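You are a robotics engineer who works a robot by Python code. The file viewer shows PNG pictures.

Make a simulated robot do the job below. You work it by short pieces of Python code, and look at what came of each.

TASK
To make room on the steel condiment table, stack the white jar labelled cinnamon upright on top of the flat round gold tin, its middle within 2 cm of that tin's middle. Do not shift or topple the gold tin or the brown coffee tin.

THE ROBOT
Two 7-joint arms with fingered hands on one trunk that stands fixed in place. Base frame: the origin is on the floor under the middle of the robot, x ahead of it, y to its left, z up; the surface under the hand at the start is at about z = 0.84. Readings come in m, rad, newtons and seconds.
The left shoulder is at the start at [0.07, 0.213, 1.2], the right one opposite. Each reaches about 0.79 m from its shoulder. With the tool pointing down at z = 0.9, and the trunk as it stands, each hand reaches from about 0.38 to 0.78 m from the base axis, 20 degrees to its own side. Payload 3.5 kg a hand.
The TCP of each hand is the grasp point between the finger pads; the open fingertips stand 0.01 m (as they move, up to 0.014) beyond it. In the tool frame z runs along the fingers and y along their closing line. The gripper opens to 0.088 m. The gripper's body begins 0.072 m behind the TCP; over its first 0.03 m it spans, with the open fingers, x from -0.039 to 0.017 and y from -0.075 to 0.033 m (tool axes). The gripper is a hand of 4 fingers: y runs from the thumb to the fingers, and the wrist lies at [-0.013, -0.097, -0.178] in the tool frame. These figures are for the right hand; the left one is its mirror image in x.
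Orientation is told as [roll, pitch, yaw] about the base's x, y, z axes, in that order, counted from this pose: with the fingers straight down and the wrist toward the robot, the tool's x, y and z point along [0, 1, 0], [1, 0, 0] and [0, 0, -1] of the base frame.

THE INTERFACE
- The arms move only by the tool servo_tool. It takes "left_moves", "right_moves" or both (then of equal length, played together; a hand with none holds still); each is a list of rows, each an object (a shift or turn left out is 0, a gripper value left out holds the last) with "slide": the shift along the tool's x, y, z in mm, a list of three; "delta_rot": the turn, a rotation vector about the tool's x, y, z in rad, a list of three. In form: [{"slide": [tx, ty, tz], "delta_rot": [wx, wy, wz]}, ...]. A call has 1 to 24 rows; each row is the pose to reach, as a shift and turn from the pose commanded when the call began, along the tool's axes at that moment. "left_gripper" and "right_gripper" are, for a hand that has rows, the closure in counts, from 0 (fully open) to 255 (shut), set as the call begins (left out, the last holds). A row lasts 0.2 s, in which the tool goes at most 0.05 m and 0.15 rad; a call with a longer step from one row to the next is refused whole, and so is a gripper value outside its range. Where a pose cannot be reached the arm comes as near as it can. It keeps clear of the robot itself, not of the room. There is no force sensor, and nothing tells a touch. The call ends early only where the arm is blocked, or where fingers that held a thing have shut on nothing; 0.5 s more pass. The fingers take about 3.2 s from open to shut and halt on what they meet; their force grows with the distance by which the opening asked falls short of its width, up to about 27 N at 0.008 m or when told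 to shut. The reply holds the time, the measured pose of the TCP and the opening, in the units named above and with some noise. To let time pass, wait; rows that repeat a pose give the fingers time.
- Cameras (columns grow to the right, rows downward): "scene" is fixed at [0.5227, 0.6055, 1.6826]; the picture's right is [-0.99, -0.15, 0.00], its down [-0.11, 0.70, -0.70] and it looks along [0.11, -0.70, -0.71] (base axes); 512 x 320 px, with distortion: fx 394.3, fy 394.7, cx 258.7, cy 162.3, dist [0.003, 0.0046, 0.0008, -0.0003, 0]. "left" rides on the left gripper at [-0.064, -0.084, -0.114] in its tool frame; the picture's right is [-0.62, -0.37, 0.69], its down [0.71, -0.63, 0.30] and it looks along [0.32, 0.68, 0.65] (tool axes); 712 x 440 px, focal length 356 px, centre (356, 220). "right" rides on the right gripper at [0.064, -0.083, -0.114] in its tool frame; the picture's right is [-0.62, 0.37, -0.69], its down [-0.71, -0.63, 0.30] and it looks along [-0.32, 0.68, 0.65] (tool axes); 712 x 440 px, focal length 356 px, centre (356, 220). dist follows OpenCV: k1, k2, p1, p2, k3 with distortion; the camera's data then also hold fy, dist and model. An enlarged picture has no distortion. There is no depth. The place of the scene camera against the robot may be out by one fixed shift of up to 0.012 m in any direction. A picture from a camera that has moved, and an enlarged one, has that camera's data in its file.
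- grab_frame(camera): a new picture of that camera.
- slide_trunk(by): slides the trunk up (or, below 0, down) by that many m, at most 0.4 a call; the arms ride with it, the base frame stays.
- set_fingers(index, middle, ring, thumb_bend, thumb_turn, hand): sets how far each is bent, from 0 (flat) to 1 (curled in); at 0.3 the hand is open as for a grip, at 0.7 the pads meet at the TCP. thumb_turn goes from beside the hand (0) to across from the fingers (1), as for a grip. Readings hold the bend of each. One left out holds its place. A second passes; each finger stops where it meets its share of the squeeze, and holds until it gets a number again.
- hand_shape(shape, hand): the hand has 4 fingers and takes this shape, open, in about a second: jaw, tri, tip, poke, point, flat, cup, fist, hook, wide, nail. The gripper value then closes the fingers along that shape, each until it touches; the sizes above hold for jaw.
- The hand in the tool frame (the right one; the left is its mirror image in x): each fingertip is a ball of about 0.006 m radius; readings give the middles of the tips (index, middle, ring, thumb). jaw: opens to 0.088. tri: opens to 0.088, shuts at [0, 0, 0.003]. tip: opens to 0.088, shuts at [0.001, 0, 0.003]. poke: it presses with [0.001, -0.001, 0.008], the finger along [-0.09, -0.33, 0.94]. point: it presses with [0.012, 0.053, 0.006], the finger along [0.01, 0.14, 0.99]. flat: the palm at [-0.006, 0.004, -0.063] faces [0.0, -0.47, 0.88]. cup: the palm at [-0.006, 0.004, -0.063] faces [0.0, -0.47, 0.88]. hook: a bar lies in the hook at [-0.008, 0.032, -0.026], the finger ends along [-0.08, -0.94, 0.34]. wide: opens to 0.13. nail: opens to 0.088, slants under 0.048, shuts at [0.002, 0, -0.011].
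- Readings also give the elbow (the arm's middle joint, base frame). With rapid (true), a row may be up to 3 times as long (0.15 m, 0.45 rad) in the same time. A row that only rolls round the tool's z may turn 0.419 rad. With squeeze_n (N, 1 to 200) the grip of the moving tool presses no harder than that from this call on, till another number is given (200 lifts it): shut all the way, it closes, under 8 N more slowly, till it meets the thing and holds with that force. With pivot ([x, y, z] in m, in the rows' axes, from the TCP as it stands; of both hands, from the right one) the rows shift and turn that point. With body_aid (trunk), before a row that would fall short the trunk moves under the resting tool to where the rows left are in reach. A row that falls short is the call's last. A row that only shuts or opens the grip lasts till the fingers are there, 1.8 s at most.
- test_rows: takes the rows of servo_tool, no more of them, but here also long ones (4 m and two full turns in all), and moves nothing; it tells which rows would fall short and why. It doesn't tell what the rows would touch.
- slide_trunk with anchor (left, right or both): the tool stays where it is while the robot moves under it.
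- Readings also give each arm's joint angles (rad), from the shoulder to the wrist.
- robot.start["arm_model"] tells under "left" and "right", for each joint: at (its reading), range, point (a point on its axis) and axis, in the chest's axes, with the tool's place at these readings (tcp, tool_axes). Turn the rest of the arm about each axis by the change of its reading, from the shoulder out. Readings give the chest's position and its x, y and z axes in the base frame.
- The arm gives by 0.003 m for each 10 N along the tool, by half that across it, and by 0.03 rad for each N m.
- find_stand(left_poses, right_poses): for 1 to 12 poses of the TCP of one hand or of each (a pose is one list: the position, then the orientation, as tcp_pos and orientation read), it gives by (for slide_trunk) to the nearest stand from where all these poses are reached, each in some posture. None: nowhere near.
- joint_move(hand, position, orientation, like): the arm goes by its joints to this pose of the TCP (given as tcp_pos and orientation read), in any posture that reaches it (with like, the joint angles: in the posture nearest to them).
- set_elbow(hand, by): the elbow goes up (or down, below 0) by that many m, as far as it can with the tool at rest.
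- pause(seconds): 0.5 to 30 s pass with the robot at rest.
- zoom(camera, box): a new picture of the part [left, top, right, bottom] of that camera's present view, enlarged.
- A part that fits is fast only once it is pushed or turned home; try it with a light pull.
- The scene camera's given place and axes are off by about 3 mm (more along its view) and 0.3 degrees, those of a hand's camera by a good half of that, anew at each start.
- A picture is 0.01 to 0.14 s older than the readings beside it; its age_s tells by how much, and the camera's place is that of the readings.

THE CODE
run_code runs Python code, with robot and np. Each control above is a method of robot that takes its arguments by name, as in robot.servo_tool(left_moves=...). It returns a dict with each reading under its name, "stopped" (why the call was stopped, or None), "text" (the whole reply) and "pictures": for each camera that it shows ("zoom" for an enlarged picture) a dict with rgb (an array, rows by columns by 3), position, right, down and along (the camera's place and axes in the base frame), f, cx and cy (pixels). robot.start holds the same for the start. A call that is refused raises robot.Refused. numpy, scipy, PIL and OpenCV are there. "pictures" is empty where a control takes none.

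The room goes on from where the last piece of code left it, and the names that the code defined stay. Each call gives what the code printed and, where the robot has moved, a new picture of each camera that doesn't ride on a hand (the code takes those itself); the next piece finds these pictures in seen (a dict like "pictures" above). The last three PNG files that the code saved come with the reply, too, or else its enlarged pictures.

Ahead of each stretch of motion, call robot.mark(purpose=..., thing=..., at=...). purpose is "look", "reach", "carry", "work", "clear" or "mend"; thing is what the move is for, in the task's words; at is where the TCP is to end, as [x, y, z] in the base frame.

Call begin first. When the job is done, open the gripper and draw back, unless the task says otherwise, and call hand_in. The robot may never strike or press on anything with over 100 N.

Request:
begin()

```text
The code runs in /workdir/runs/start0.
time: 0.0
left_tcp_pos: [0.4682, 0.3117, 1.3045]
left_orientation: [-0.001, 0.002, 0.001]
left_opening: 0.0875
left_shape: jaw
left_bend: [0.3, 0.3, 0.3, 0.3, 0.97]
left_fingertips: [[-0.0046, 0.0484, 0.0022], [0.0095, 0.0502, 0.004], [0.0233, 0.0495, -0.0002], [-0.0004, -0.0495, 0.0017]]
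left_joint angles: [2.869, -0.258, -0.988, 1.616, -1.15, -0.607, 0.269]
left_elbow: [0.1619, 0.1599, 1.4775]
right_tcp_pos: [0.5316, -0.1324, 1.29]
right_orientation: [0.0, 0.0, -0.001]
right_opening: 0.0873
right_shape: jaw
right_bend: [0.3, 0.3, 0.3, 0.3, 0.97]
right_fingertips: [[0.0054, 0.0487, 0.0016], [-0.0092, 0.0503, 0.0029], [-0.0228, 0.0499, 0.0], [-0.0001, -0.0495, 0.0013]]
right_joint angles: [2.761, 0.269, 0.838, 1.468, 1.049, -0.572, -0.414]
right_elbow: [0.1953, -0.2742, 1.4609]
trunk travel left (down, up): [-0.763, 0.077]
chest position: [0.003, 0.0007, 1.1993]
chest axes: [[1.0, -0.0002, -0.0026], [0.0002, 1.0, -0.0002], [0.0026, 0.0002, 1.0]]
at 0 s; pictures: scene
```

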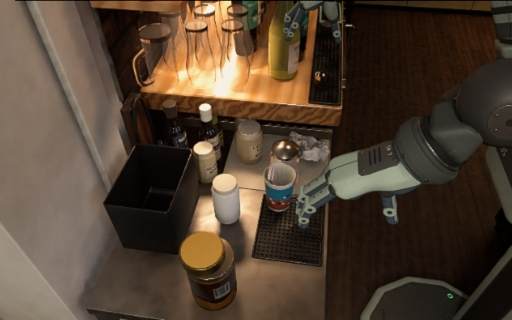

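```python
from PIL import Image
import json
def save(p,name,s=1):
    im=Image.fromarray(np.asarray(p['rgb']).astype(np.uint8))
    if s!=1: im=im.resize((int(im.width*s),int(im.height*s)),Image.LANCZOS)
    im.save(name)
print({k:v for k,v in robot.start.items() if k not in('pictures','text')})
z=robot.zoom(camera='scene',box=[90,90,350,320]); 
print({k:v for k,v in z['pictures']['zoom'].items() if k!='rgb'}, z['pictures']['zoom']['rgb'].shape)
save(z['pictures']['zoom'],'z.png')
l=robot.grab_frame(camera='left'); save(l['pictures']['left'],'l.png')
r=robot.grab_frame(camera='right'); save(r['pictures']['right'],'r.png')
L0=l['pictures']['left'];R0=r['pictures']['right']
print({k:v for k,v in L0.items() if k!='rgb'})
print({k:v for k,v in R0.items() if k!='rgb'})
```

```text
{'stopped': None, 'time': 0.0, 'left_tcp_pos': [0.4682, 0.3117, 1.3045], 'left_orientation': [-0.001, 0.002, 0.001], 'left_opening': 0.0875, 'left_shape': 'jaw', 'left_bend': [0.3, 0.3, 0.3, 0.3, 0.97], 'left_fingertips': [[-0.0046, 0.0484, 0.0022], [0.0095, 0.0502, 0.004], [0.0233, 0.0495, -0.0002], [-0.0004, -0.0495, 0.0017]], 'left_joint angles': [2.869, -0.258, -0.988, 1.616, -1.15, -0.607, 0.269], 'left_elbow': [0.1619, 0.1599, 1.4775], 'right_tcp_pos': [0.5316, -0.1324, 1.29], 'right_orientation': [0.0, 0.0, -0.001], 'right_opening': 0.0873, 'right_shape': 'jaw', 'right_bend': [0.3, 0.3, 0.3, 0.3, 0.97], 'right_fingertips': [[0.0054, 0.0487, 0.0016], [-0.0092, 0.0503, 0.0029], [-0.0228, 0.0499, 0.0], [-0.0001, -0.0495, 0.0013]], 'right_joint angles': [2.761, 0.269, 0.838, 1.468, 1.049, -0.572, -0.414], 'right_elbow': [0.1953, -0.2742, 1.4609], 'trunk travel left (down, up)': [-0.763, 0.077], 'chest position': [0.003, 0.0007, 1.1993], 'chest axes': [[1.0, -0.0002, -0.0026], [0.0002, 1.0, -0.0002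], [0.0026, 0.0002, 1.0]], 'arm_model': {'left': {'at': [2.86984, -0.25901, -0.98716, 1.61705, -1.15017, -0.60825, 0.26948], 'range': [[-1.15192, 2.96706], [-0.40143, 2.56563], [-2.56563, 2.56563], [0.03491, 2.51327], [-1.46608, 1.46608], [-2.00713, 2.00713], [-3.00197, 3.00197]], 'point': [[0.0669, 0.1452, 0.0004], [0.0669, 0.2127, 0.0004], [0.0897, 0.19, 0.0829], [0.1598, 0.1603, 0.2771], [0.2955, 0.3352, 0.3077], [0.3632, 0.3242, 0.2846], [0.3964, 0.3242, 0.2408]], 'axis': [[0.0, -1.0, -0.0002], [-0.964, -0.0001, 0.266], [-0.2571, 0.2564, -0.9318], [-0.7668, 0.5326, 0.3582], [0.284, -0.2188, 0.9335], [-0.2123, -0.9638, -0.1613], [-0.6051, 0.0001, 0.7962]], 'slides': [False, False, False, False, False, False, False], 'tcp': [0.4608, 0.3116, 0.1071], 'tool_axes': [[0.0003, 1.0, 0.0002], [1.0, -0.0003, 0.0041], [0.0041, 0.0002, -1.0]]}, 'right': {'at': [2.76024, 0.26896, 0.83776, 1.46852, 1.04929, -0.57282, -0.41329], 'range': [[-1.15192, 2.96706], [-0.40143, 2.56563], [-2.56563, 2.56563], [0.03491, 2.51327], [-1.46608, 1.46608], [-2.00713, 2.00713], [-3.00197, 3.00197]], 'point': [[0.0669, -0.1456, 0.0003], [0.0669, -0.2131, 0.0003], [0.0985, -0.2367, 0.0796], [0.1922, -0.2709, 0.2628], [0.3616, -0.1287, 0.2949], [0.427, -0.1445, 0.2683], [0.4603, -0.1445, 0.2246]], 'axis': [[0.0, -1.0, -0.0002], [0.9291, 0.0001, -0.3697], [0.3564, -0.2659, 0.8957], [-0.6247, 0.645, 0.4401], [-0.2836, 0.3377, -0.8975], [-0.3196, -0.9157, -0.2435], [0.606, 0.0, -0.7954]], 'slides': [False, False, False, False, False, False, False], 'tcp': [0.5248, -0.1319, 0.091], 'tool_axes': [[0.0001, 1.0, 0.0001], [1.0, -0.0001, 0.0053], [0.0053, 0.0001, -1.0]]}}}
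{'position': array([0.5227, 0.6055, 1.6826]), 'right': array([-0.9888, -0.1493,  0.    ]), 'down': array([-0.1059,  0.7013, -0.705 ]), 'along': array([ 0.1053, -0.6971, -0.7092]), 'f': 549.8, 'cx': 309.7, 'cy': 100.7, 'age_s': 0.016} (320, 512, 3)
{'position': array([0.3848, 0.2477, 1.4188]), 'right': array([-0.3697, -0.6192, -0.6927]), 'down': array([-0.6299,  0.7151, -0.303 ]), 'along': array([ 0.683 ,  0.3243, -0.6545]), 'f': 355.7, 'cx': 356.0, 'cy': 220.0, 'age_s': 0.019}
{'position': array([ 0.4487, -0.0668,  1.4019]), 'right': array([ 0.3688, -0.6199,  0.6926]), 'down': array([-0.6302, -0.7145, -0.3039]), 'along': array([ 0.6833, -0.3244, -0.6542]), 'f': 355.7, 'cx': 356.0, 'cy': 220.0, 'age_s': 0.033}
at 0 s; pictures: z.png, l.png, r.png
```

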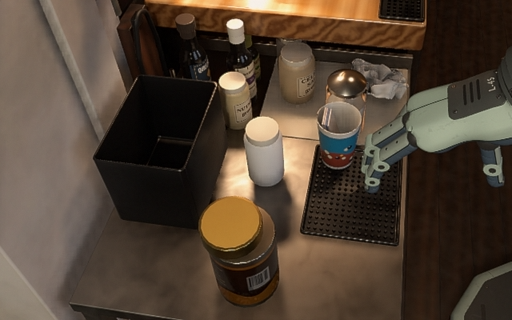

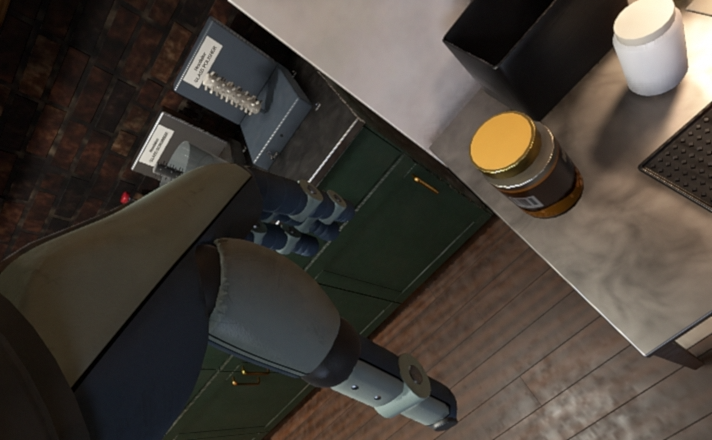

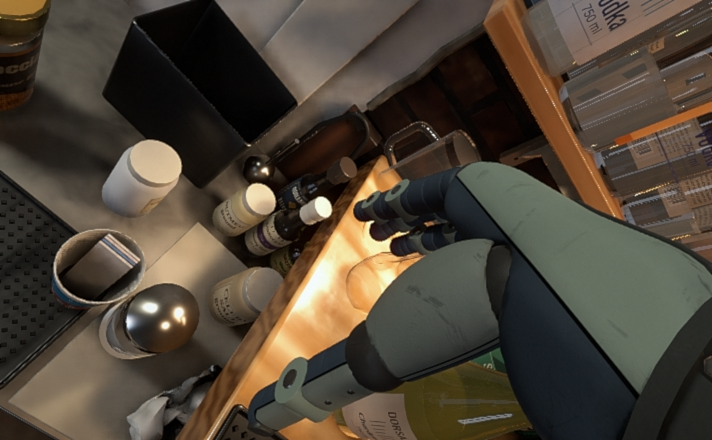

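```python
def zm(cam,box,name,s=2):
    z=robot.zoom(camera=cam,box=box)['pictures']['zoom']; save(z,name,s); return z
a=zm('scene',[150,220,278,320],'a.png')
b=zm('scene',[170,110,330,230],'b.png')
c=zm('left',[440,90,620,230],'c.png',1.5)
```

```text
at 0 s; pictures: a.png, b.png, c.png
```

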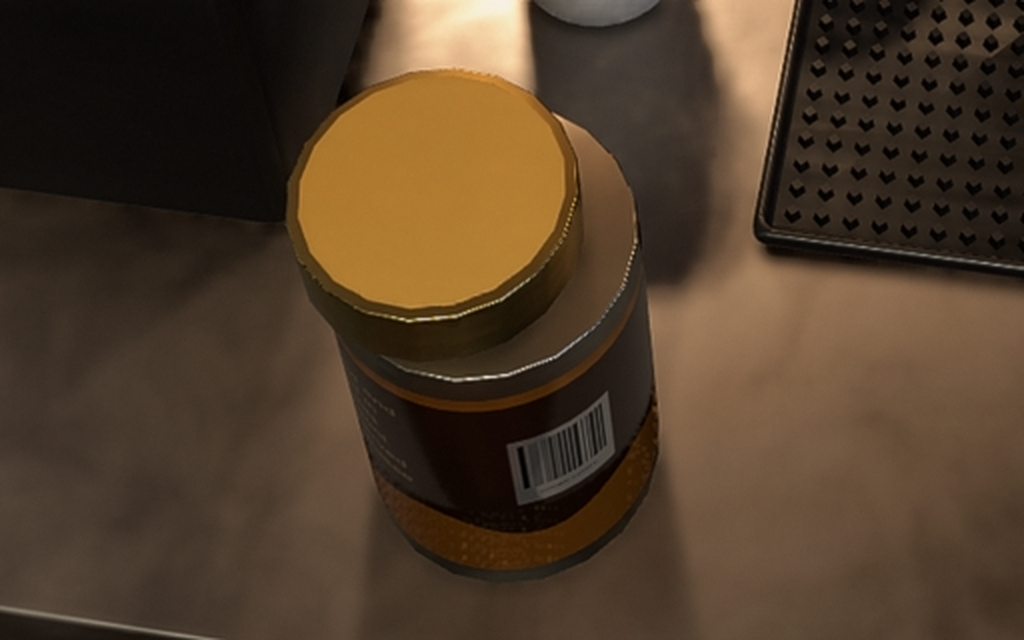

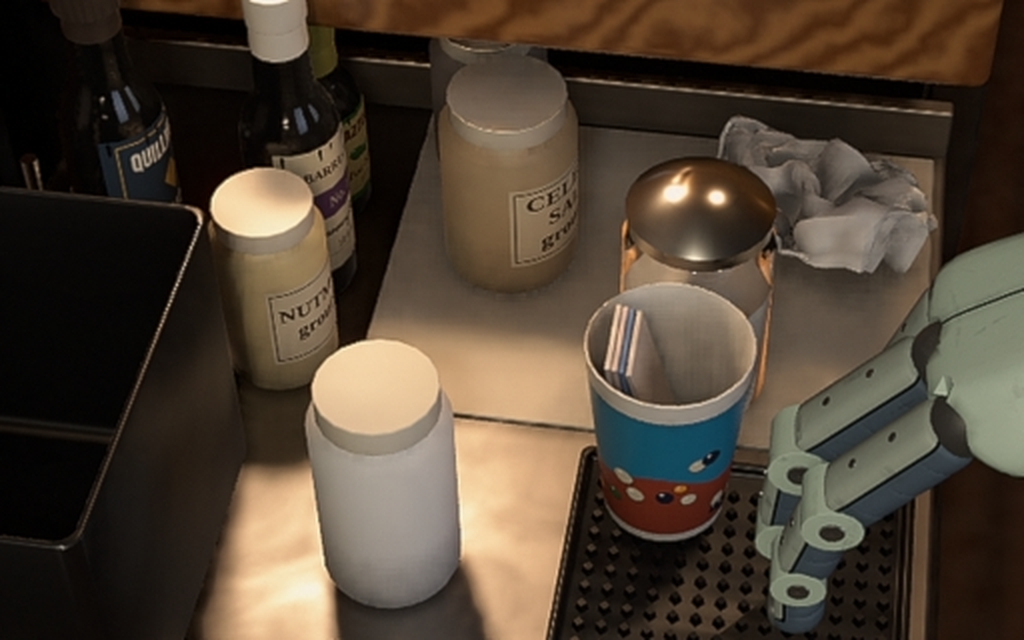

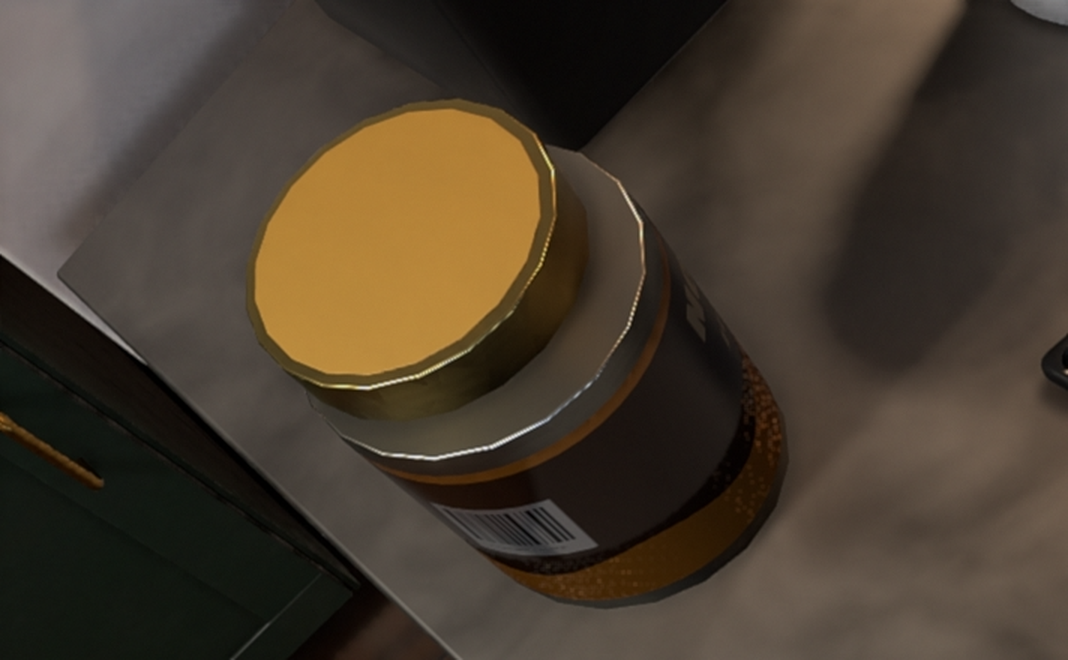

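```python
d=zm('right',[80,125,210,225],'a.png',1.5)
e=zm('right',[190,160,350,340],'b.png',1.5)
f=zm('right',[0,0,180,130],'c.png',1.5)
```

```text
at 0 s; pictures: a.png, b.png, c.png
```

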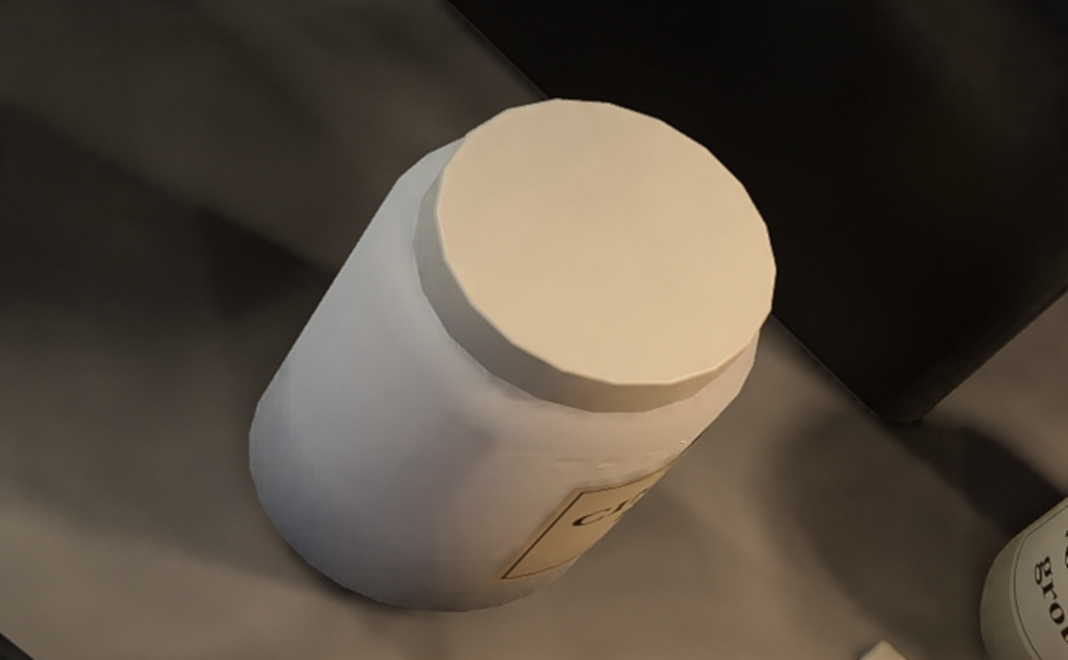

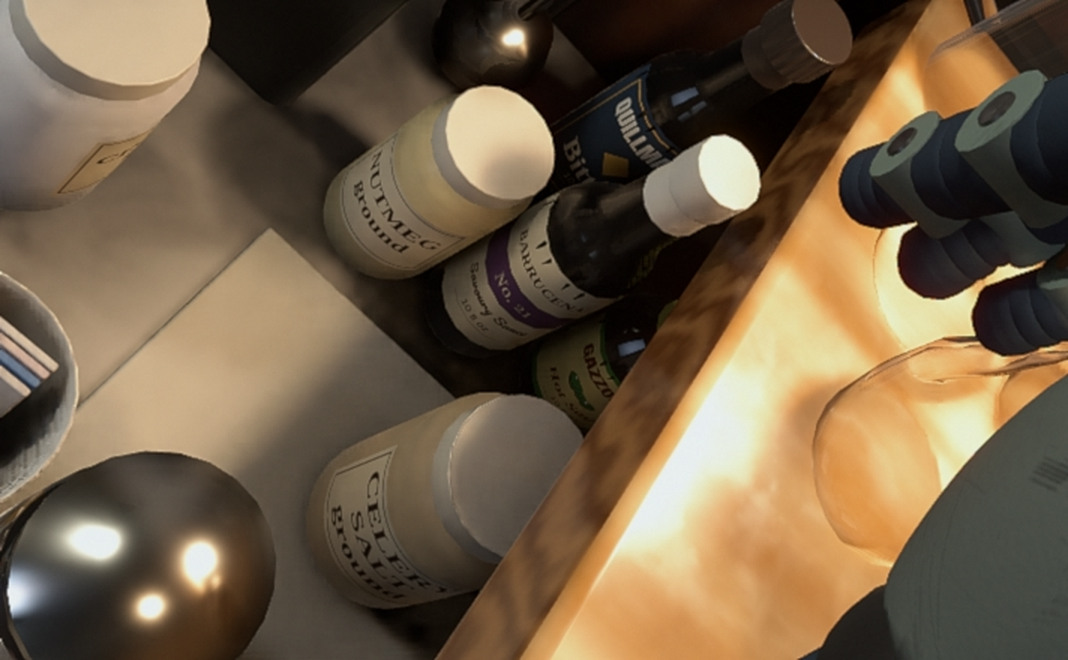

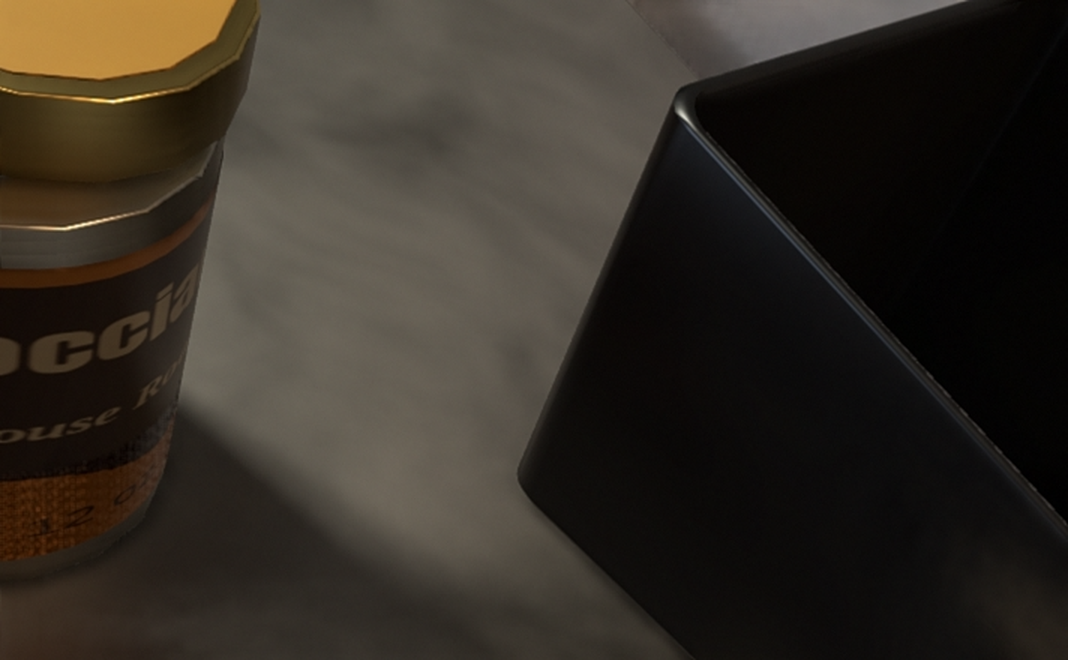

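```python
import cv2
from scipy.optimize import least_squares
def ray(p,u,v):
    d=np.array(p['along'])+np.array(p['right'])*(u-p['cx'])/p['f']+np.array(p['down'])*(v-p['cy'])/p.get('fy',p['f'])
    return np.array(p['position']),d/np.linalg.norm(d)
def proj(p,X):
    X=np.atleast_2d(X)-p['position']; z=X@p['along']
    return np.stack([X@p['right']/z*p['f']+p['cx'],X@p['down']/z*p.get('fy',p['f'])+p['cy']],1)
def onz(p,u,v,z):
    o,d=ray(p,u,v); return o+d*(z-o[2])/d[2]
def tri(rs):
    A=np.zeros((3,3));b=np.zeros(3)
    for o,d in rs:
        M=np.eye(3)-np.outer(d,d);A+=M;b+=M@o
    X=np.linalg.solve(A,b)
    return X,[np.linalg.norm(np.cross(X-o,d)) for o,d in rs]
g=zm('left',[582,0,712,110],'a.png',1.5)
print('gold',tri([ray(a,432/2,192/2),ray(c,399/1.5,242/1.5)]))
print('jar',tri([ray(b,376/2,386/2),ray(d,607/1.5,241/1.5)]))
```

```text
gold (array([0.69490812, 0.20708533, 1.0177168 ]), [np.float64(0.0008679580104356928), np.float64(0.0008679580104358293)])
jar (array([ 0.69695845, -0.00672874,  0.97844516]), [np.float64(0.0010914526110175386), np.float64(0.0010914526110176296)])
at 0 s; pictures: a.png
```

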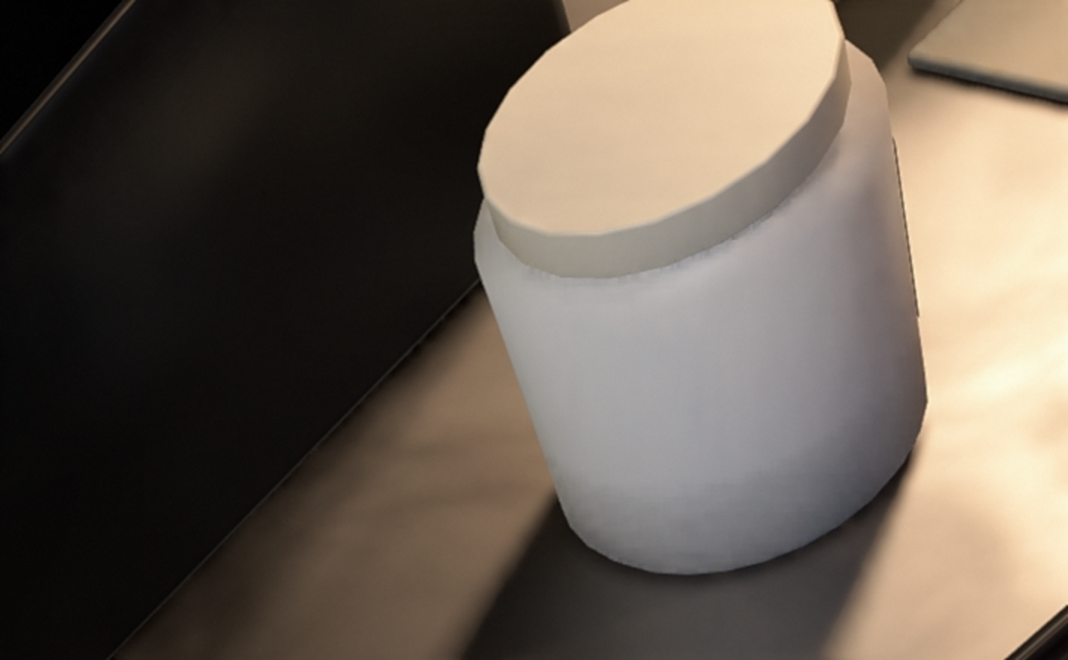

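```python
def fitc(obs,x0,fixz=None):
    def res(x):
        z=x[2] if fixz is None else fixz
        o=[]
        for p,s,pts in obs:
            for u,v in pts:
                P=onz(p,u/s,v/s,z); o.append(np.hypot(P[0]-x[0],P[1]-x[1])-x[3])
        return np.array(o)
    r=least_squares(res,x0); return r.x.round(4),np.abs(r.fun).max().round(4)
jd=(d,1.5,[(467,135),(500,112),(545,99),(600,101),(660,118),(708,147),(742,183),(767,227),(776,270),(770,314),(750,348),(716,372),(670,384),(617,383),(560,366),(510,337),(470,298),(446,255),(437,210),(445,169)])
jg=(g,1.5,[(478,167),(487,197),(509,221),(545,234),(593,235),(650,222),(710,196),(767,161),(812,118),(837,73),(843,33),(833,2),(625,2),(565,38),(517,81),(487,125)])
jb=(b,2,[(312,387),(322,360),(345,345),(378,339),(408,347),(432,363),(441,388),(432,413),(408,430),(377,435),(345,428),(321,410)])
x0=[.697,-.007,.978,.027]
for o in ([jd,jg,jb],[jd,jg],[jd,jb],[jg,jb]): print('jar',fitc(o,x0))
ga=(a,2,[(298,200),(308,155),(340,112),(388,85),(440,76),(495,85),(540,115),(562,155),(566,190),(553,235),(520,277),(470,302),(415,309),(365,296),(325,268),(304,232)])
gc=(c,1.5,[(255,272),(268,228),(297,186),(337,148),(385,122),(430,109),(475,113),(510,133),(533,167),(540,208),(531,254),(503,302),(460,343),(408,368),(358,376),(312,369),(277,346),(258,312)])
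gf=(f,1.5,[(0,70),(47,78),(120,74),(180,58),(220,33),(236,3)])
x0=[.695,.207,1.018,.04]
for o in ([ga,gc,gf],[ga,gc],[gc,gf]): print('gold',fitc(o,x0))
# table features
print('mat corner',tri([ray(a,760/2,243/2),ray(c,1043/1.5,372/1.5)]))
print('board corner',tri([ray(g,911/1.5,62/1.5),ray(e,270/1.5,229/1.5)]))
print('bin bottom corner',tri([ray(a,281/2,222/2),ray(f,519/1.5,482/1.5)]))
print('bin bottom corner2',tri([ray(b,246/2,458/2),ray(d,905/1.5,422/1.5)]))
S0=robot.start['pictures']['scene']
print('bin top corner far',tri([ray(b,201/2,210/2),ray(R0,249,146)]))
print('bin top corner near',tri([ray(b,72/2,543/2),ray(f,680/1.5,100/1.5)]))
print('cup top',tri([ray(b,670/2,345/2),ray(R0,99,266)]))
print('shaker top',tri([ray(b,700/2,200/2),ray(R0,163,317)]))
print('nutmeg top',tri([ray(b,261/2,202/2),ray(e,499/1.5,142/1.5)]))
print('sauce top',tri([ray(S0,205,107),ray(e,729/1.5,172/1.5)]))
print('table corner',tri([ray(S0,87,309),ray(c,58/1.5,274/1.5)]))
```

```text
jar (array([ 0.6994, -0.0053,  0.9767,  0.029 ]), np.float64(0.0061))
jar (array([ 0.7055, -0.0053,  0.9673,  0.029 ]), np.float64(0.0025))
jar (array([ 0.6973, -0.0073,  0.9784,  0.0285]), np.float64(0.0023))
jar (array([0.6934, 0.0046, 0.9894, 0.0284]), np.float64(0.0039))
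gold (array([0.6969, 0.2055, 1.0154, 0.041 ]), np.float64(0.005))
gold (array([0.6935, 0.2087, 1.0222, 0.0399]), np.float64(0.0031))
gold (array([0.7045, 0.2081, 1.0062, 0.041 ]), np.float64(0.0027))
mat corner (array([0.6104509 , 0.12138136, 0.87230357]), [np.float64(0.0007729243019533207), np.float64(0.000772924301953264)])
board corner (array([ 0.74934612, -0.09789205,  0.84285216]), [np.float64(0.0016431038915152131), np.float64(0.0016431038915148744)])
bin bottom corner (array([0.79011131, 0.12821143, 0.8509541 ]), [np.float64(0.0016948141498452905), np.float64(0.0016948141498455368)])
bin bottom corner2 (array([ 0.78787954, -0.0613763 ,  0.85153423]), [np.float64(0.0028028171701916854), np.float64(0.002802817170191412)])
bin top corner far (array([ 0.7871682 , -0.06245442,  1.0207128 ]), [np.float64(0.002380567310021749), np.float64(0.0023805673100216447)])
bin top corner near (array([0.78832175, 0.12780581, 1.01860849]), [np.float64(0.0010616689111351228), np.float64(0.0010616689111350814)])
cup top (array([ 0.56977095, -0.05584303,  0.97410132]), [np.float64(0.0009009178702205406), np.float64(0.0009009178702205069)])
shaker top (array([ 0.56446316, -0.13434784,  0.99320203]), [np.float64(0.0014098109150102332), np.float64(0.0014098109150103729)])
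nutmeg top (array([ 0.78166612, -0.12887385,  0.96530583]), [np.float64(0.002212983699036396), np.float64(0.00221298369903621)])
sauce top (array([ 0.78160036, -0.18644581,  1.05595454]), [np.float64(0.00294046642775035), np.float64(0.0029404664277503777)])
table corner (array([0.94622783, 0.28851017, 0.85556438]), [np.float64(0.0008551597144821324), np.float64(0.0008551597144822024)])
at 0 s; pictures: none, as the robot has not moved
```

```python
from scipy.spatial.transform import Rotation as Rot
def adj(p,t):
    q=dict(p); R=Rot.from_rotvec(t[3:]).as_matrix()
    q['position']=p['position']+t[:3]
    for k in('right','down','along'): q[k]=R@p[k]
    return q
pts=[[('s',a,760/2,243/2),('l',c,1043/1.5,372/1.5)],
[('l',g,911/1.5,62/1.5),('r',e,270/1.5,229/1.5)],
[('s',a,281/2,222/2),('r',f,519/1.5,482/1.5)],
[('s',b,201/2,210/2),('r',R0,249,146)],
[('s',b,72/2,543/2),('r',f,680/1.5,100/1.5)],
[('s',b,261/2,202/2),('r',e,499/1.5,142/1.5)],
[('s',S0,87,309),('l',c,58/1.5,274/1.5)]]
pts=pts[1:]
def res(x):
    T={'s':x[0:6],'l':x[6:12],'r':x[12:18]}
    o=list(x[0:3]/.007)+list(x[3:6]/.004)+list(x[6:9]/.002)+list(x[9:12]/.003)+list(x[12:15]/.002)+list(x[15:18]/.003)
    for C,obs in((x[18:22],zip('rls',[jd,jg,jb])),(x[22:26],zip('slr',[ga,gc,gf]))):
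        for k,(p,s,P) in obs:
            q=adj(p,T[k])
            for u,v in P:
                X=onz(q,u/s,v/s,C[2]); o.append((np.hypot(*(X[:2]-C[:2]))-C[3])/.0007)
    for pp in pts:
        X,er=tri([ray(adj(p,T[k]),u,v) for k,p,u,v in pp]); o.append(er[0]/.001)
    return np.array(o)
r_=least_squares(res,np.r_[np.zeros(18),.7,-.005,.97,.029,.7,.207,1.01,.041],x_scale=.001)
x=r_.x; print(x[:18].reshape(3,6).round(4),x[18:22].round(4),x[22:].round(4))
print(np.sqrt(np.diag(np.linalg.inv(r_.jac.T@r_.jac)))[18:].round(4))
T={'s':x[0:6],'l':x[6:12],'r':x[12:18]}
for pp in pts: print(tri([ray(adj(p,T[k]),u,v) for k,p,u,v in pp]))
J=x[18:22].copy();G=x[22:26].copy()
def circ(cx,cy,z,r): 
    t=np.linspace(0,2*np.pi,60); return np.c_[cx+r*np.cos(t),cy+r*np.sin(t),np.full(60,z)]
def draw(p,curves,name,s=1.5):
    im=cv2.resize(np.asarray(p['rgb']).astype(np.uint8),None,fx=s,fy=s,interpolation=cv2.INTER_CUBIC)
    for C in curves: cv2.polylines(im,[(proj(p,C)*s).astype(np.int32)],False,(0,255,0),1,cv2.LINE_AA)
    Image.fromarray(im).save(name)
cs=[circ(*J),circ(J[0],J[1],J[2]-.016,J[3]),circ(J[0],J[1],J[2]-.028,.034),circ(J[0],J[1],.843,.034)]
draw(adj(d,T['r']),cs,'a.png');draw(adj(g,T['l']),cs,'b.png');draw(adj(b,T['s']),cs,'c.png',2)
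```

```text
[[ 0.0061  0.0023 -0.0094  0.0002  0.0018  0.0026]
 [-0.0011 -0.0008  0.0006  0.0007  0.0025 -0.0005]
 [ 0.0006  0.0006  0.0002  0.0005 -0.0011 -0.0012]] [ 0.7045 -0.0051  0.968   0.0289] [0.7015 0.2076 1.0077 0.0408]
[0.003  0.002  0.0044 0.0003 0.0029 0.0019 0.0039 0.0004]
(array([ 0.74777714, -0.09755745,  0.84422589]), [np.float64(0.00041152884763111865), np.float64(0.00041152884763114646)])
(array([0.79616553, 0.13195392, 0.84273159]), [np.float64(0.0009119477407401775), np.float64(0.0009119477407402212)])
(array([ 0.79560062, -0.06131811,  1.01040936]), [np.float64(0.0006457564088349029), np.float64(0.000645756408835042)])
(array([0.7946032 , 0.13214359, 1.01165646]), [np.float64(0.00028933073728349524), np.float64(0.00028933073728337744)])
(array([ 0.7906687 , -0.12959933,  0.95294915]), [np.float64(0.0007088939985165368), np.float64(0.000708893998516511)])
(array([0.95456766, 0.28959619, 0.84216012]), [np.float64(0.00237704622199222), np.float64(0.0023770462219920773)])
at 0 s; pictures: a.png, b.png, c.png
```

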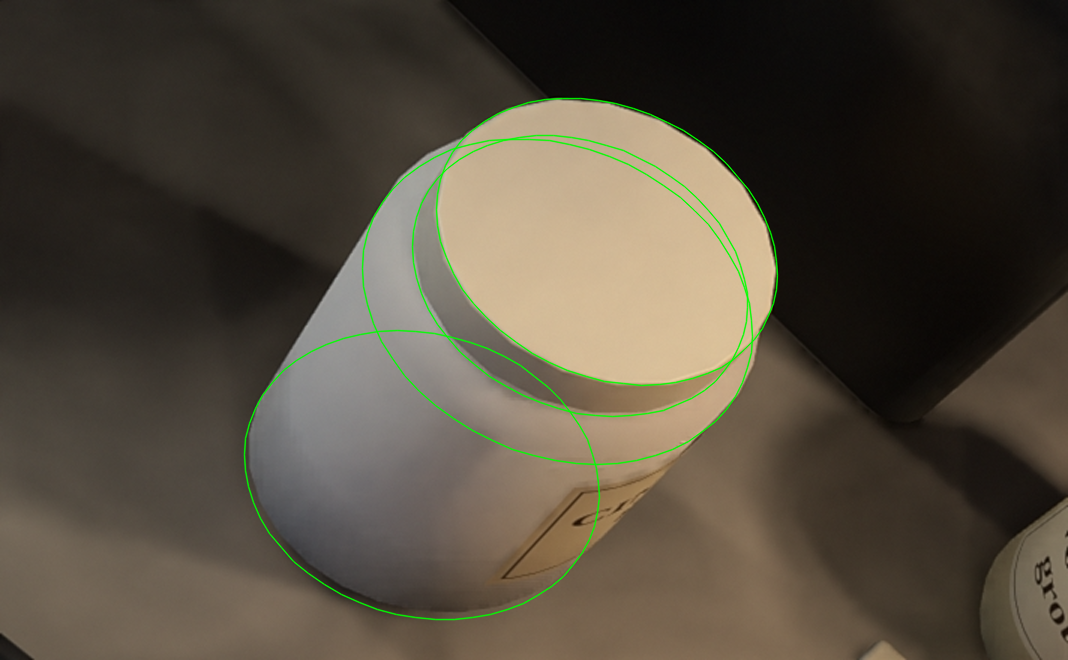

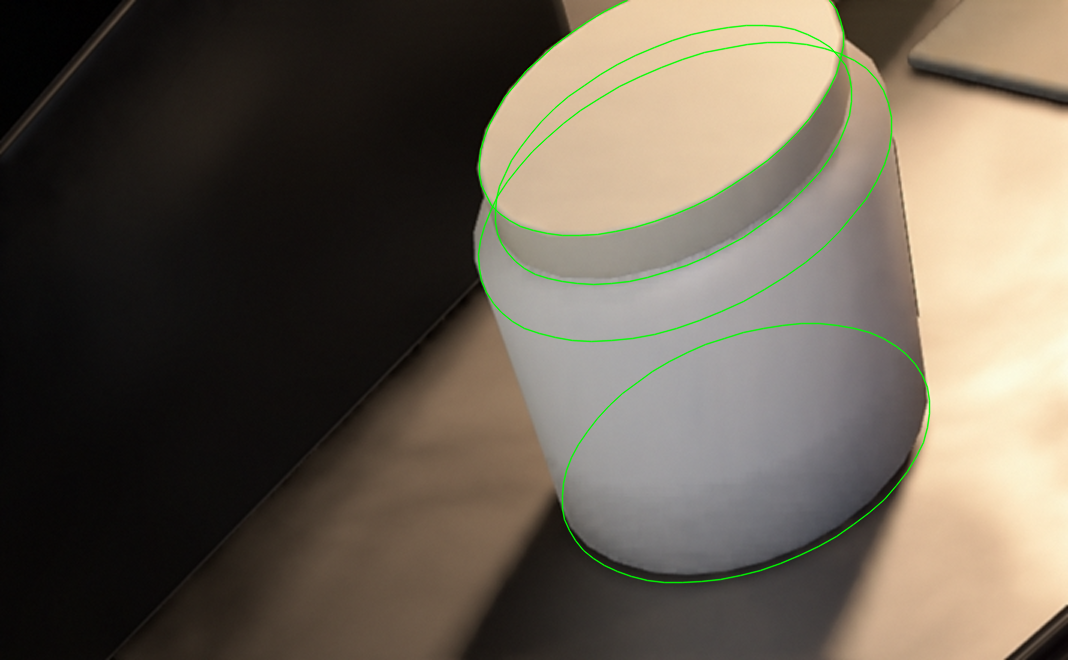

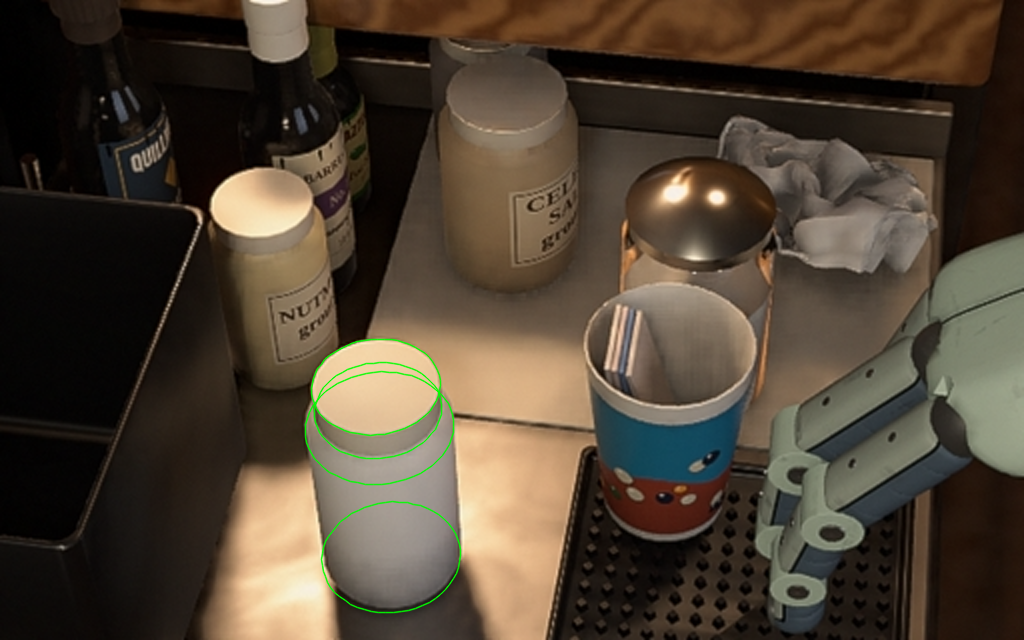

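```python
RB=np.array([[0,1,0],[1,0,0],[0,0,-1.]]).T
def Rof(rpy): return Rot.from_euler('xyz',rpy).as_matrix()@RB
cmd={'p':np.array(robot.start['left_tcp_pos']),'R':Rof([0,0,0])}
def rows(poses):
    return [{'slide':(cmd['R'].T@(np.array(p)-cmd['p'])*1000).tolist(),'delta_rot':Rot.from_matrix(cmd['R'].T@R).as_rotvec().tolist()} for p,R in poses]
for yaw in (0,-.25,-.5):
    R=Rof([0,0,yaw])
    ps=[([.70,-.009,1.02],R),([.70,-.009,.936],R),([.70,-.009,1.14],R),([.70,.204,1.14],R),([.70,.204,1.10],R),([.70,.204,1.19],R),([.6,.25,1.26],R)]
    print(yaw,robot.test_rows(left_moves=rows(ps))['text'])
z=zm('scene',[0,0,512,320],'a.png',2)
```

```text
0 left hand would fall short: row 3 (row 3: the arm would meet the robot's body; short by 0.038 m and 0.0 rad; another posture of the arm reaches the last pose; with body_aid the robot looks for a place from which the rows are in reach)
left fingertips at the last pose, as now bent (base frame): [[0.647, 0.245, 1.259], [0.648, 0.259, 1.258], [0.648, 0.273, 1.261], [0.548, 0.25, 1.26]]
-0.25 every row is in reach
left fingertips at the last pose, as now bent (base frame): [[0.644, 0.233, 1.259], [0.649, 0.246, 1.258], [0.652, 0.26, 1.261], [0.549, 0.262, 1.26]]
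-0.5 every row is in reach
left fingertips at the last pose, as now bent (base frame): [[0.638, 0.222, 1.259], [0.646, 0.234, 1.258], [0.653, 0.246, 1.261], [0.554, 0.274, 1.26]]
at 0 s; pictures: scene, a.png
```

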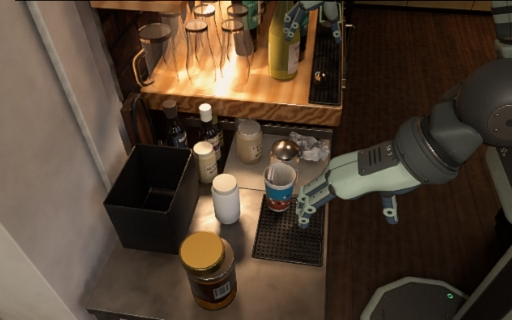

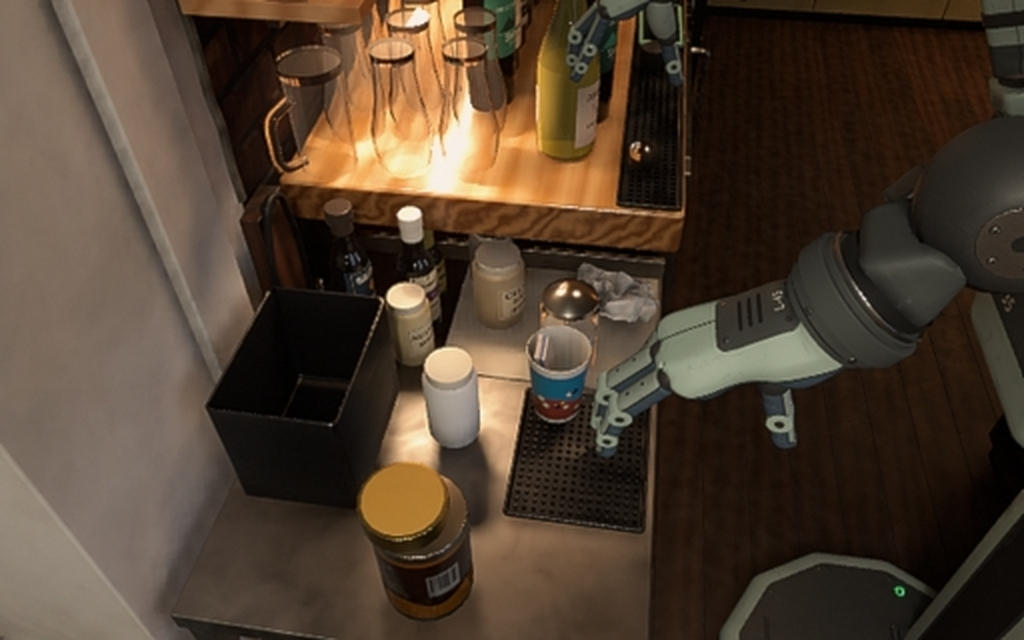

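```python
def bez(P,t):
    P=[np.array(p,float) for p in P]
    while len(P)>1: P=[(1-t)*P[i]+t*P[i+1] for i in range(len(P)-1)]
    return P[0]
def path(P,R1,n):
    ts=np.linspace(0,1,400); C=np.array([bez([cmd['p']]+P,t) for t in ts])
    s=np.r_[0,np.cumsum(np.linalg.norm(np.diff(C,axis=0),axis=1))]; s/=s[-1]
    rv=Rot.from_matrix(cmd['R'].T@R1).as_rotvec(); out=[]
    for i in range(1,n+1):
        u=i/n; u=.8*(3*u*u-2*u**3)+.2*u
        out.append((np.array([np.interp(u,s,C[:,k]) for k in range(3)]),cmd['R']@Rot.from_rotvec(rv*u).as_matrix()))
    return out
def go(ps,**k):
    r=robot.servo_tool(left_moves=rows(ps),**k)
    if r['stopped'] is None: cmd['p'],cmd['R']=np.array(ps[-1][0]),ps[-1][1]
    else: cmd['p'],cmd['R']=np.array(r['left_tcp_pos']),Rof(r['left_orientation'])
    print(r['text']); return r
Rg=Rof([0,0,-.4])
pre=np.array([J[0],J[1],1.01])-Rg[:,0]*.004
ps=path([[.60,.15,1.27],pre+[0,0,.17],pre],Rg,17)
t=robot.test_rows(left_moves=rows(ps))['text'];print(t)
if t.startswith('every'):
    robot.mark(purpose='reach',thing='white jar labelled cinnamon',at=[float(pre[0]),float(pre[1]),.936])
    r=go(ps)
    L1=robot.grab_frame(camera='left')['pictures']['left']
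    cs=[circ(*J),circ(J[0],J[1],.843,.034)]
    draw(L1,cs,'a.png')
    z=zm('scene',[150,110,342,260],'b.png',2)
```

```text
every row is in reach
left fingertips at the last pose, as now bent (base frame): [[0.744, -0.032, 1.009], [0.75, -0.02, 1.008], [0.756, -0.007, 1.011], [0.655, 0.011, 1.01]]
time: 4.8
left_tcp_pos: [0.7003, -0.008, 1.0098]
left_orientation: [0.003, 0.002, -0.4]
left_opening: 0.0875
left_shape: jaw
left_bend: [0.3, 0.3, 0.3, 0.3, 0.97]
left_fingertips: [[-0.0046, 0.0484, 0.0022], [0.0095, 0.0502, 0.004], [0.0233, 0.0495, -0.0002], [-0.0004, -0.0495, 0.0017]]
left_joint angles: [1.92, -0.346, -0.18, 0.702, -0.351, -0.506, 0.246]
left_elbow: [0.3421, 0.1163, 1.2694]
right_tcp_pos: [0.5305, -0.132, 1.2871]
right_orientation: [0.0, 0.0, -0.001]
right_opening: 0.0879
right_shape: jaw
right_bend: [0.3, 0.3, 0.3, 0.3, 0.97]
right_fingertips: [[0.0054, 0.0487, 0.0016], [-0.0092, 0.0503, 0.0029], [-0.0228, 0.0499, 0.0], [-0.0001, -0.0495, 0.0013]]
right_joint angles: [2.765, 0.271, 0.84, 1.475, 1.051, -0.574, -0.41]
right_elbow: [0.1959, -0.2714, 1.4645]
left joints allow a turn about the tool's z of: [0.349, 0.0]
trunk travel left (down, up): [-0.763, 0.077]
chest position: [0.0033, 0.0002, 1.1997]
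chest axes: [[1.0, 0.0, -0.0035], [0.0, 1.0, 0.0006], [0.0035, -0.0006, 1.0]]
at 5 s; pictures: scene, a.png, b.png
```

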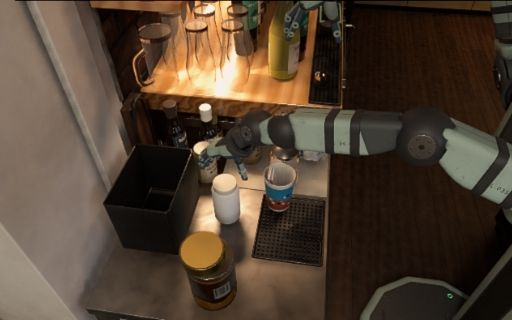

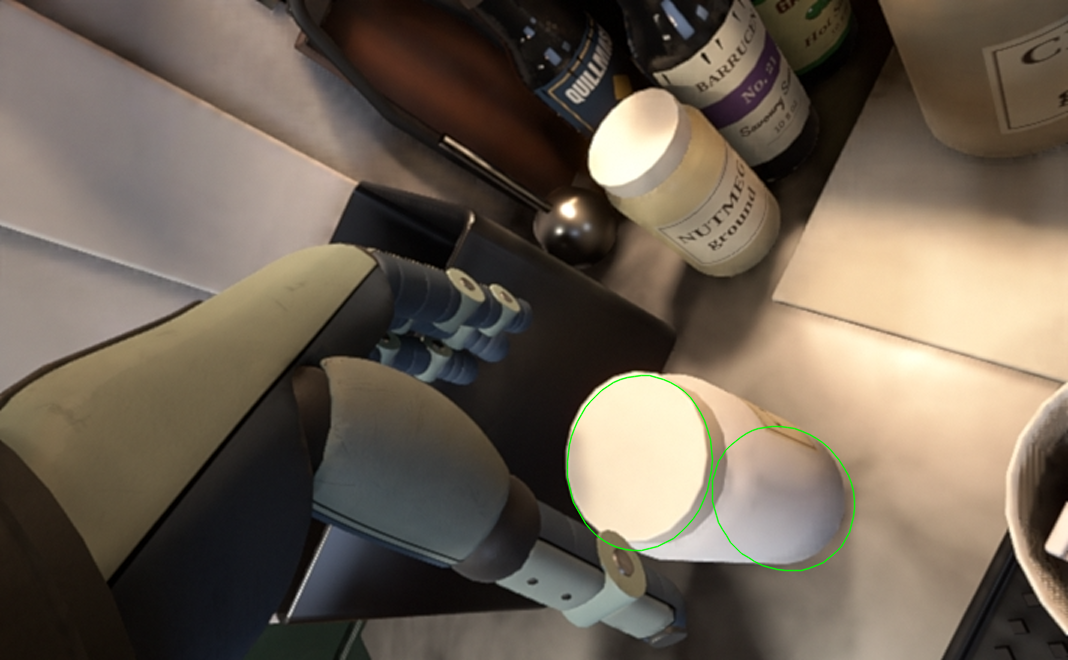

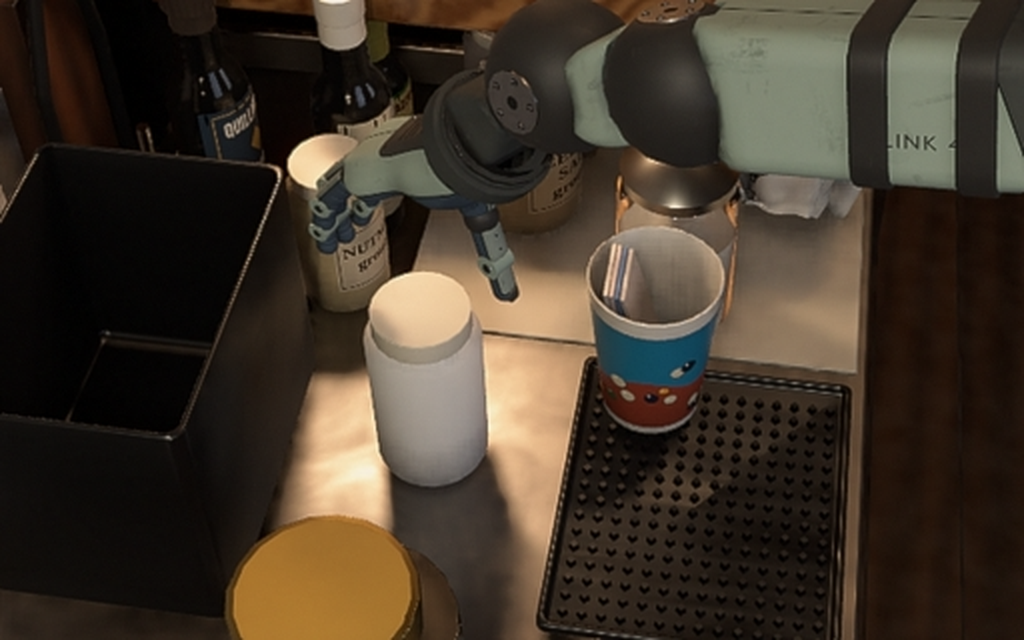

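```python
h=zm('left',[360,225,590,400],'a.png',1.5)
cs=[circ(*J),circ(J[0],J[1],J[2]-.024,.034),circ(J[0],J[1],.846,.034)]
draw(h,cs,'a.png')
print(cmd['p'],h['position'],L1['position'], cmd['p']+Rg@np.array([-.064,-.084,-.114]))
print('board corner',tri([ray(adj(g,T['l']),911/1.5,62/1.5),ray(adj(e,T['r']),270/1.5,229/1.5),ray(L1,773/1.5,299/1.5)]))
print('bin top',onz(L1,471/1.5,212/1.5,1.011))
```

```text
[ 0.70291126 -0.00876129  1.01      ] [ 0.6    -0.0362  1.1232] [ 0.6    -0.0362  1.1232] [ 0.60061937 -0.03499805  1.124     ]
board corner (array([ 0.74894051, -0.09793754,  0.84402085]), [np.float64(0.0012823323501318443), np.float64(0.0006621952935766361), np.float64(0.0018313004007181396)])
bin top [ 0.79758152 -0.06204472  1.011     ]
at 5 s; pictures: a.png
```

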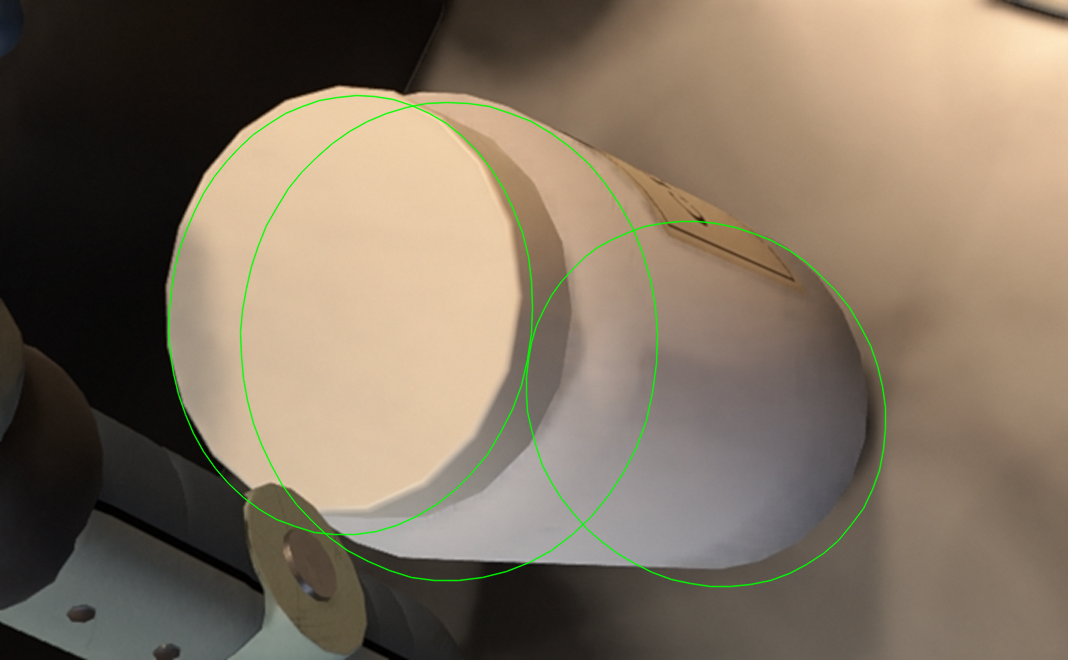

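```python
jh=(h,1.5,[(166,286),(179,227),(204,174),(241,129),(287,99),(338,86),(391,91),(440,117),(482,162),(511,225),(521,297),(510,373),(477,440),(427,487),(367,511),(213,454),(183,404),(167,346)])
for z_ in(.964,.968,.972): print(z_,fitc([jh],J,z_))
print(fitc([jh,jg],J),fitc([jh,jd],J),fitc([jh,jd,jg],J))
```

```text
0.964 (array([ 0.7092, -0.0053, -0.2295,  0.0294]), np.float64(0.0004))
0.968 (array([ 0.7065, -0.0061,  0.9682,  0.0287]), np.float64(0.0004))
0.972 (array([ 0.7037, -0.0069,  0.968 ,  0.028 ]), np.float64(0.0004))
(array([ 0.7082, -0.0057,  0.966 ,  0.0291]), np.float64(0.0008)) (array([ 0.6997, -0.0071,  0.9758,  0.0279]), np.float64(0.0022)) (array([ 0.7061, -0.0055,  0.9671,  0.029 ]), np.float64(0.0028))
at 5 s; pictures: none, as the robot has not moved
```

```python
J=np.array([.706,-.006,.968,.029])
gp=np.array([.706,-.0098,.935])
robot.mark(purpose='reach',thing='white jar labelled cinnamon',at=gp.tolist())
r=go(path([gp+[0,0,.05],gp],Rg,6))
L2=robot.grab_frame(camera='left')['pictures']['left']
draw(L2,[circ(*J)],'a.png')
z=zm('scene',[180,150,292,230],'b.png',2)
z=zm('right',[60,100,240,240],'c.png',1.5)
```

```text
time: 6.4
left_tcp_pos: [0.7038, -0.0092, 0.9347]
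left_orientation: [0.002, 0.002, -0.4]
left_opening: 0.0875
left_shape: jaw
left_bend: [0.3, 0.3, 0.3, 0.3, 0.97]
left_fingertips: [[-0.0046, 0.0484, 0.0022], [0.0095, 0.0502, 0.004], [0.0233, 0.0495, -0.0002], [-0.0004, -0.0495, 0.0017]]
left_joint angles: [1.714, -0.34, -0.199, 0.567, -0.278, -0.459, 0.202]
left_elbow: [0.3491, 0.1199, 1.2113]
right_tcp_pos: [0.5309, -0.1319, 1.2871]
right_orientation: [0.0, 0.002, -0.001]
right_opening: 0.0879
right_shape: jaw
right_bend: [0.3, 0.3, 0.3, 0.3, 0.97]
right_fingertips: [[0.0054, 0.0487, 0.0016], [-0.0092, 0.0503, 0.0029], [-0.0228, 0.0499, 0.0], [-0.0001, -0.0495, 0.0013]]
right_joint angles: [2.765, 0.271, 0.84, 1.475, 1.051, -0.572, -0.41]
right_elbow: [0.1959, -0.2714, 1.4645]
left joints allow a turn about the tool's z of: [0.175, -0.349]
trunk travel left (down, up): [-0.763, 0.077]
chest position: [0.0037, 0.0003, 1.1997]
chest axes: [[1.0, 0.0, -0.0038], [0.0, 1.0, 0.0006], [0.0038, -0.0006, 1.0]]
at 6 s; pictures: scene, a.png, b.png, c.png
```

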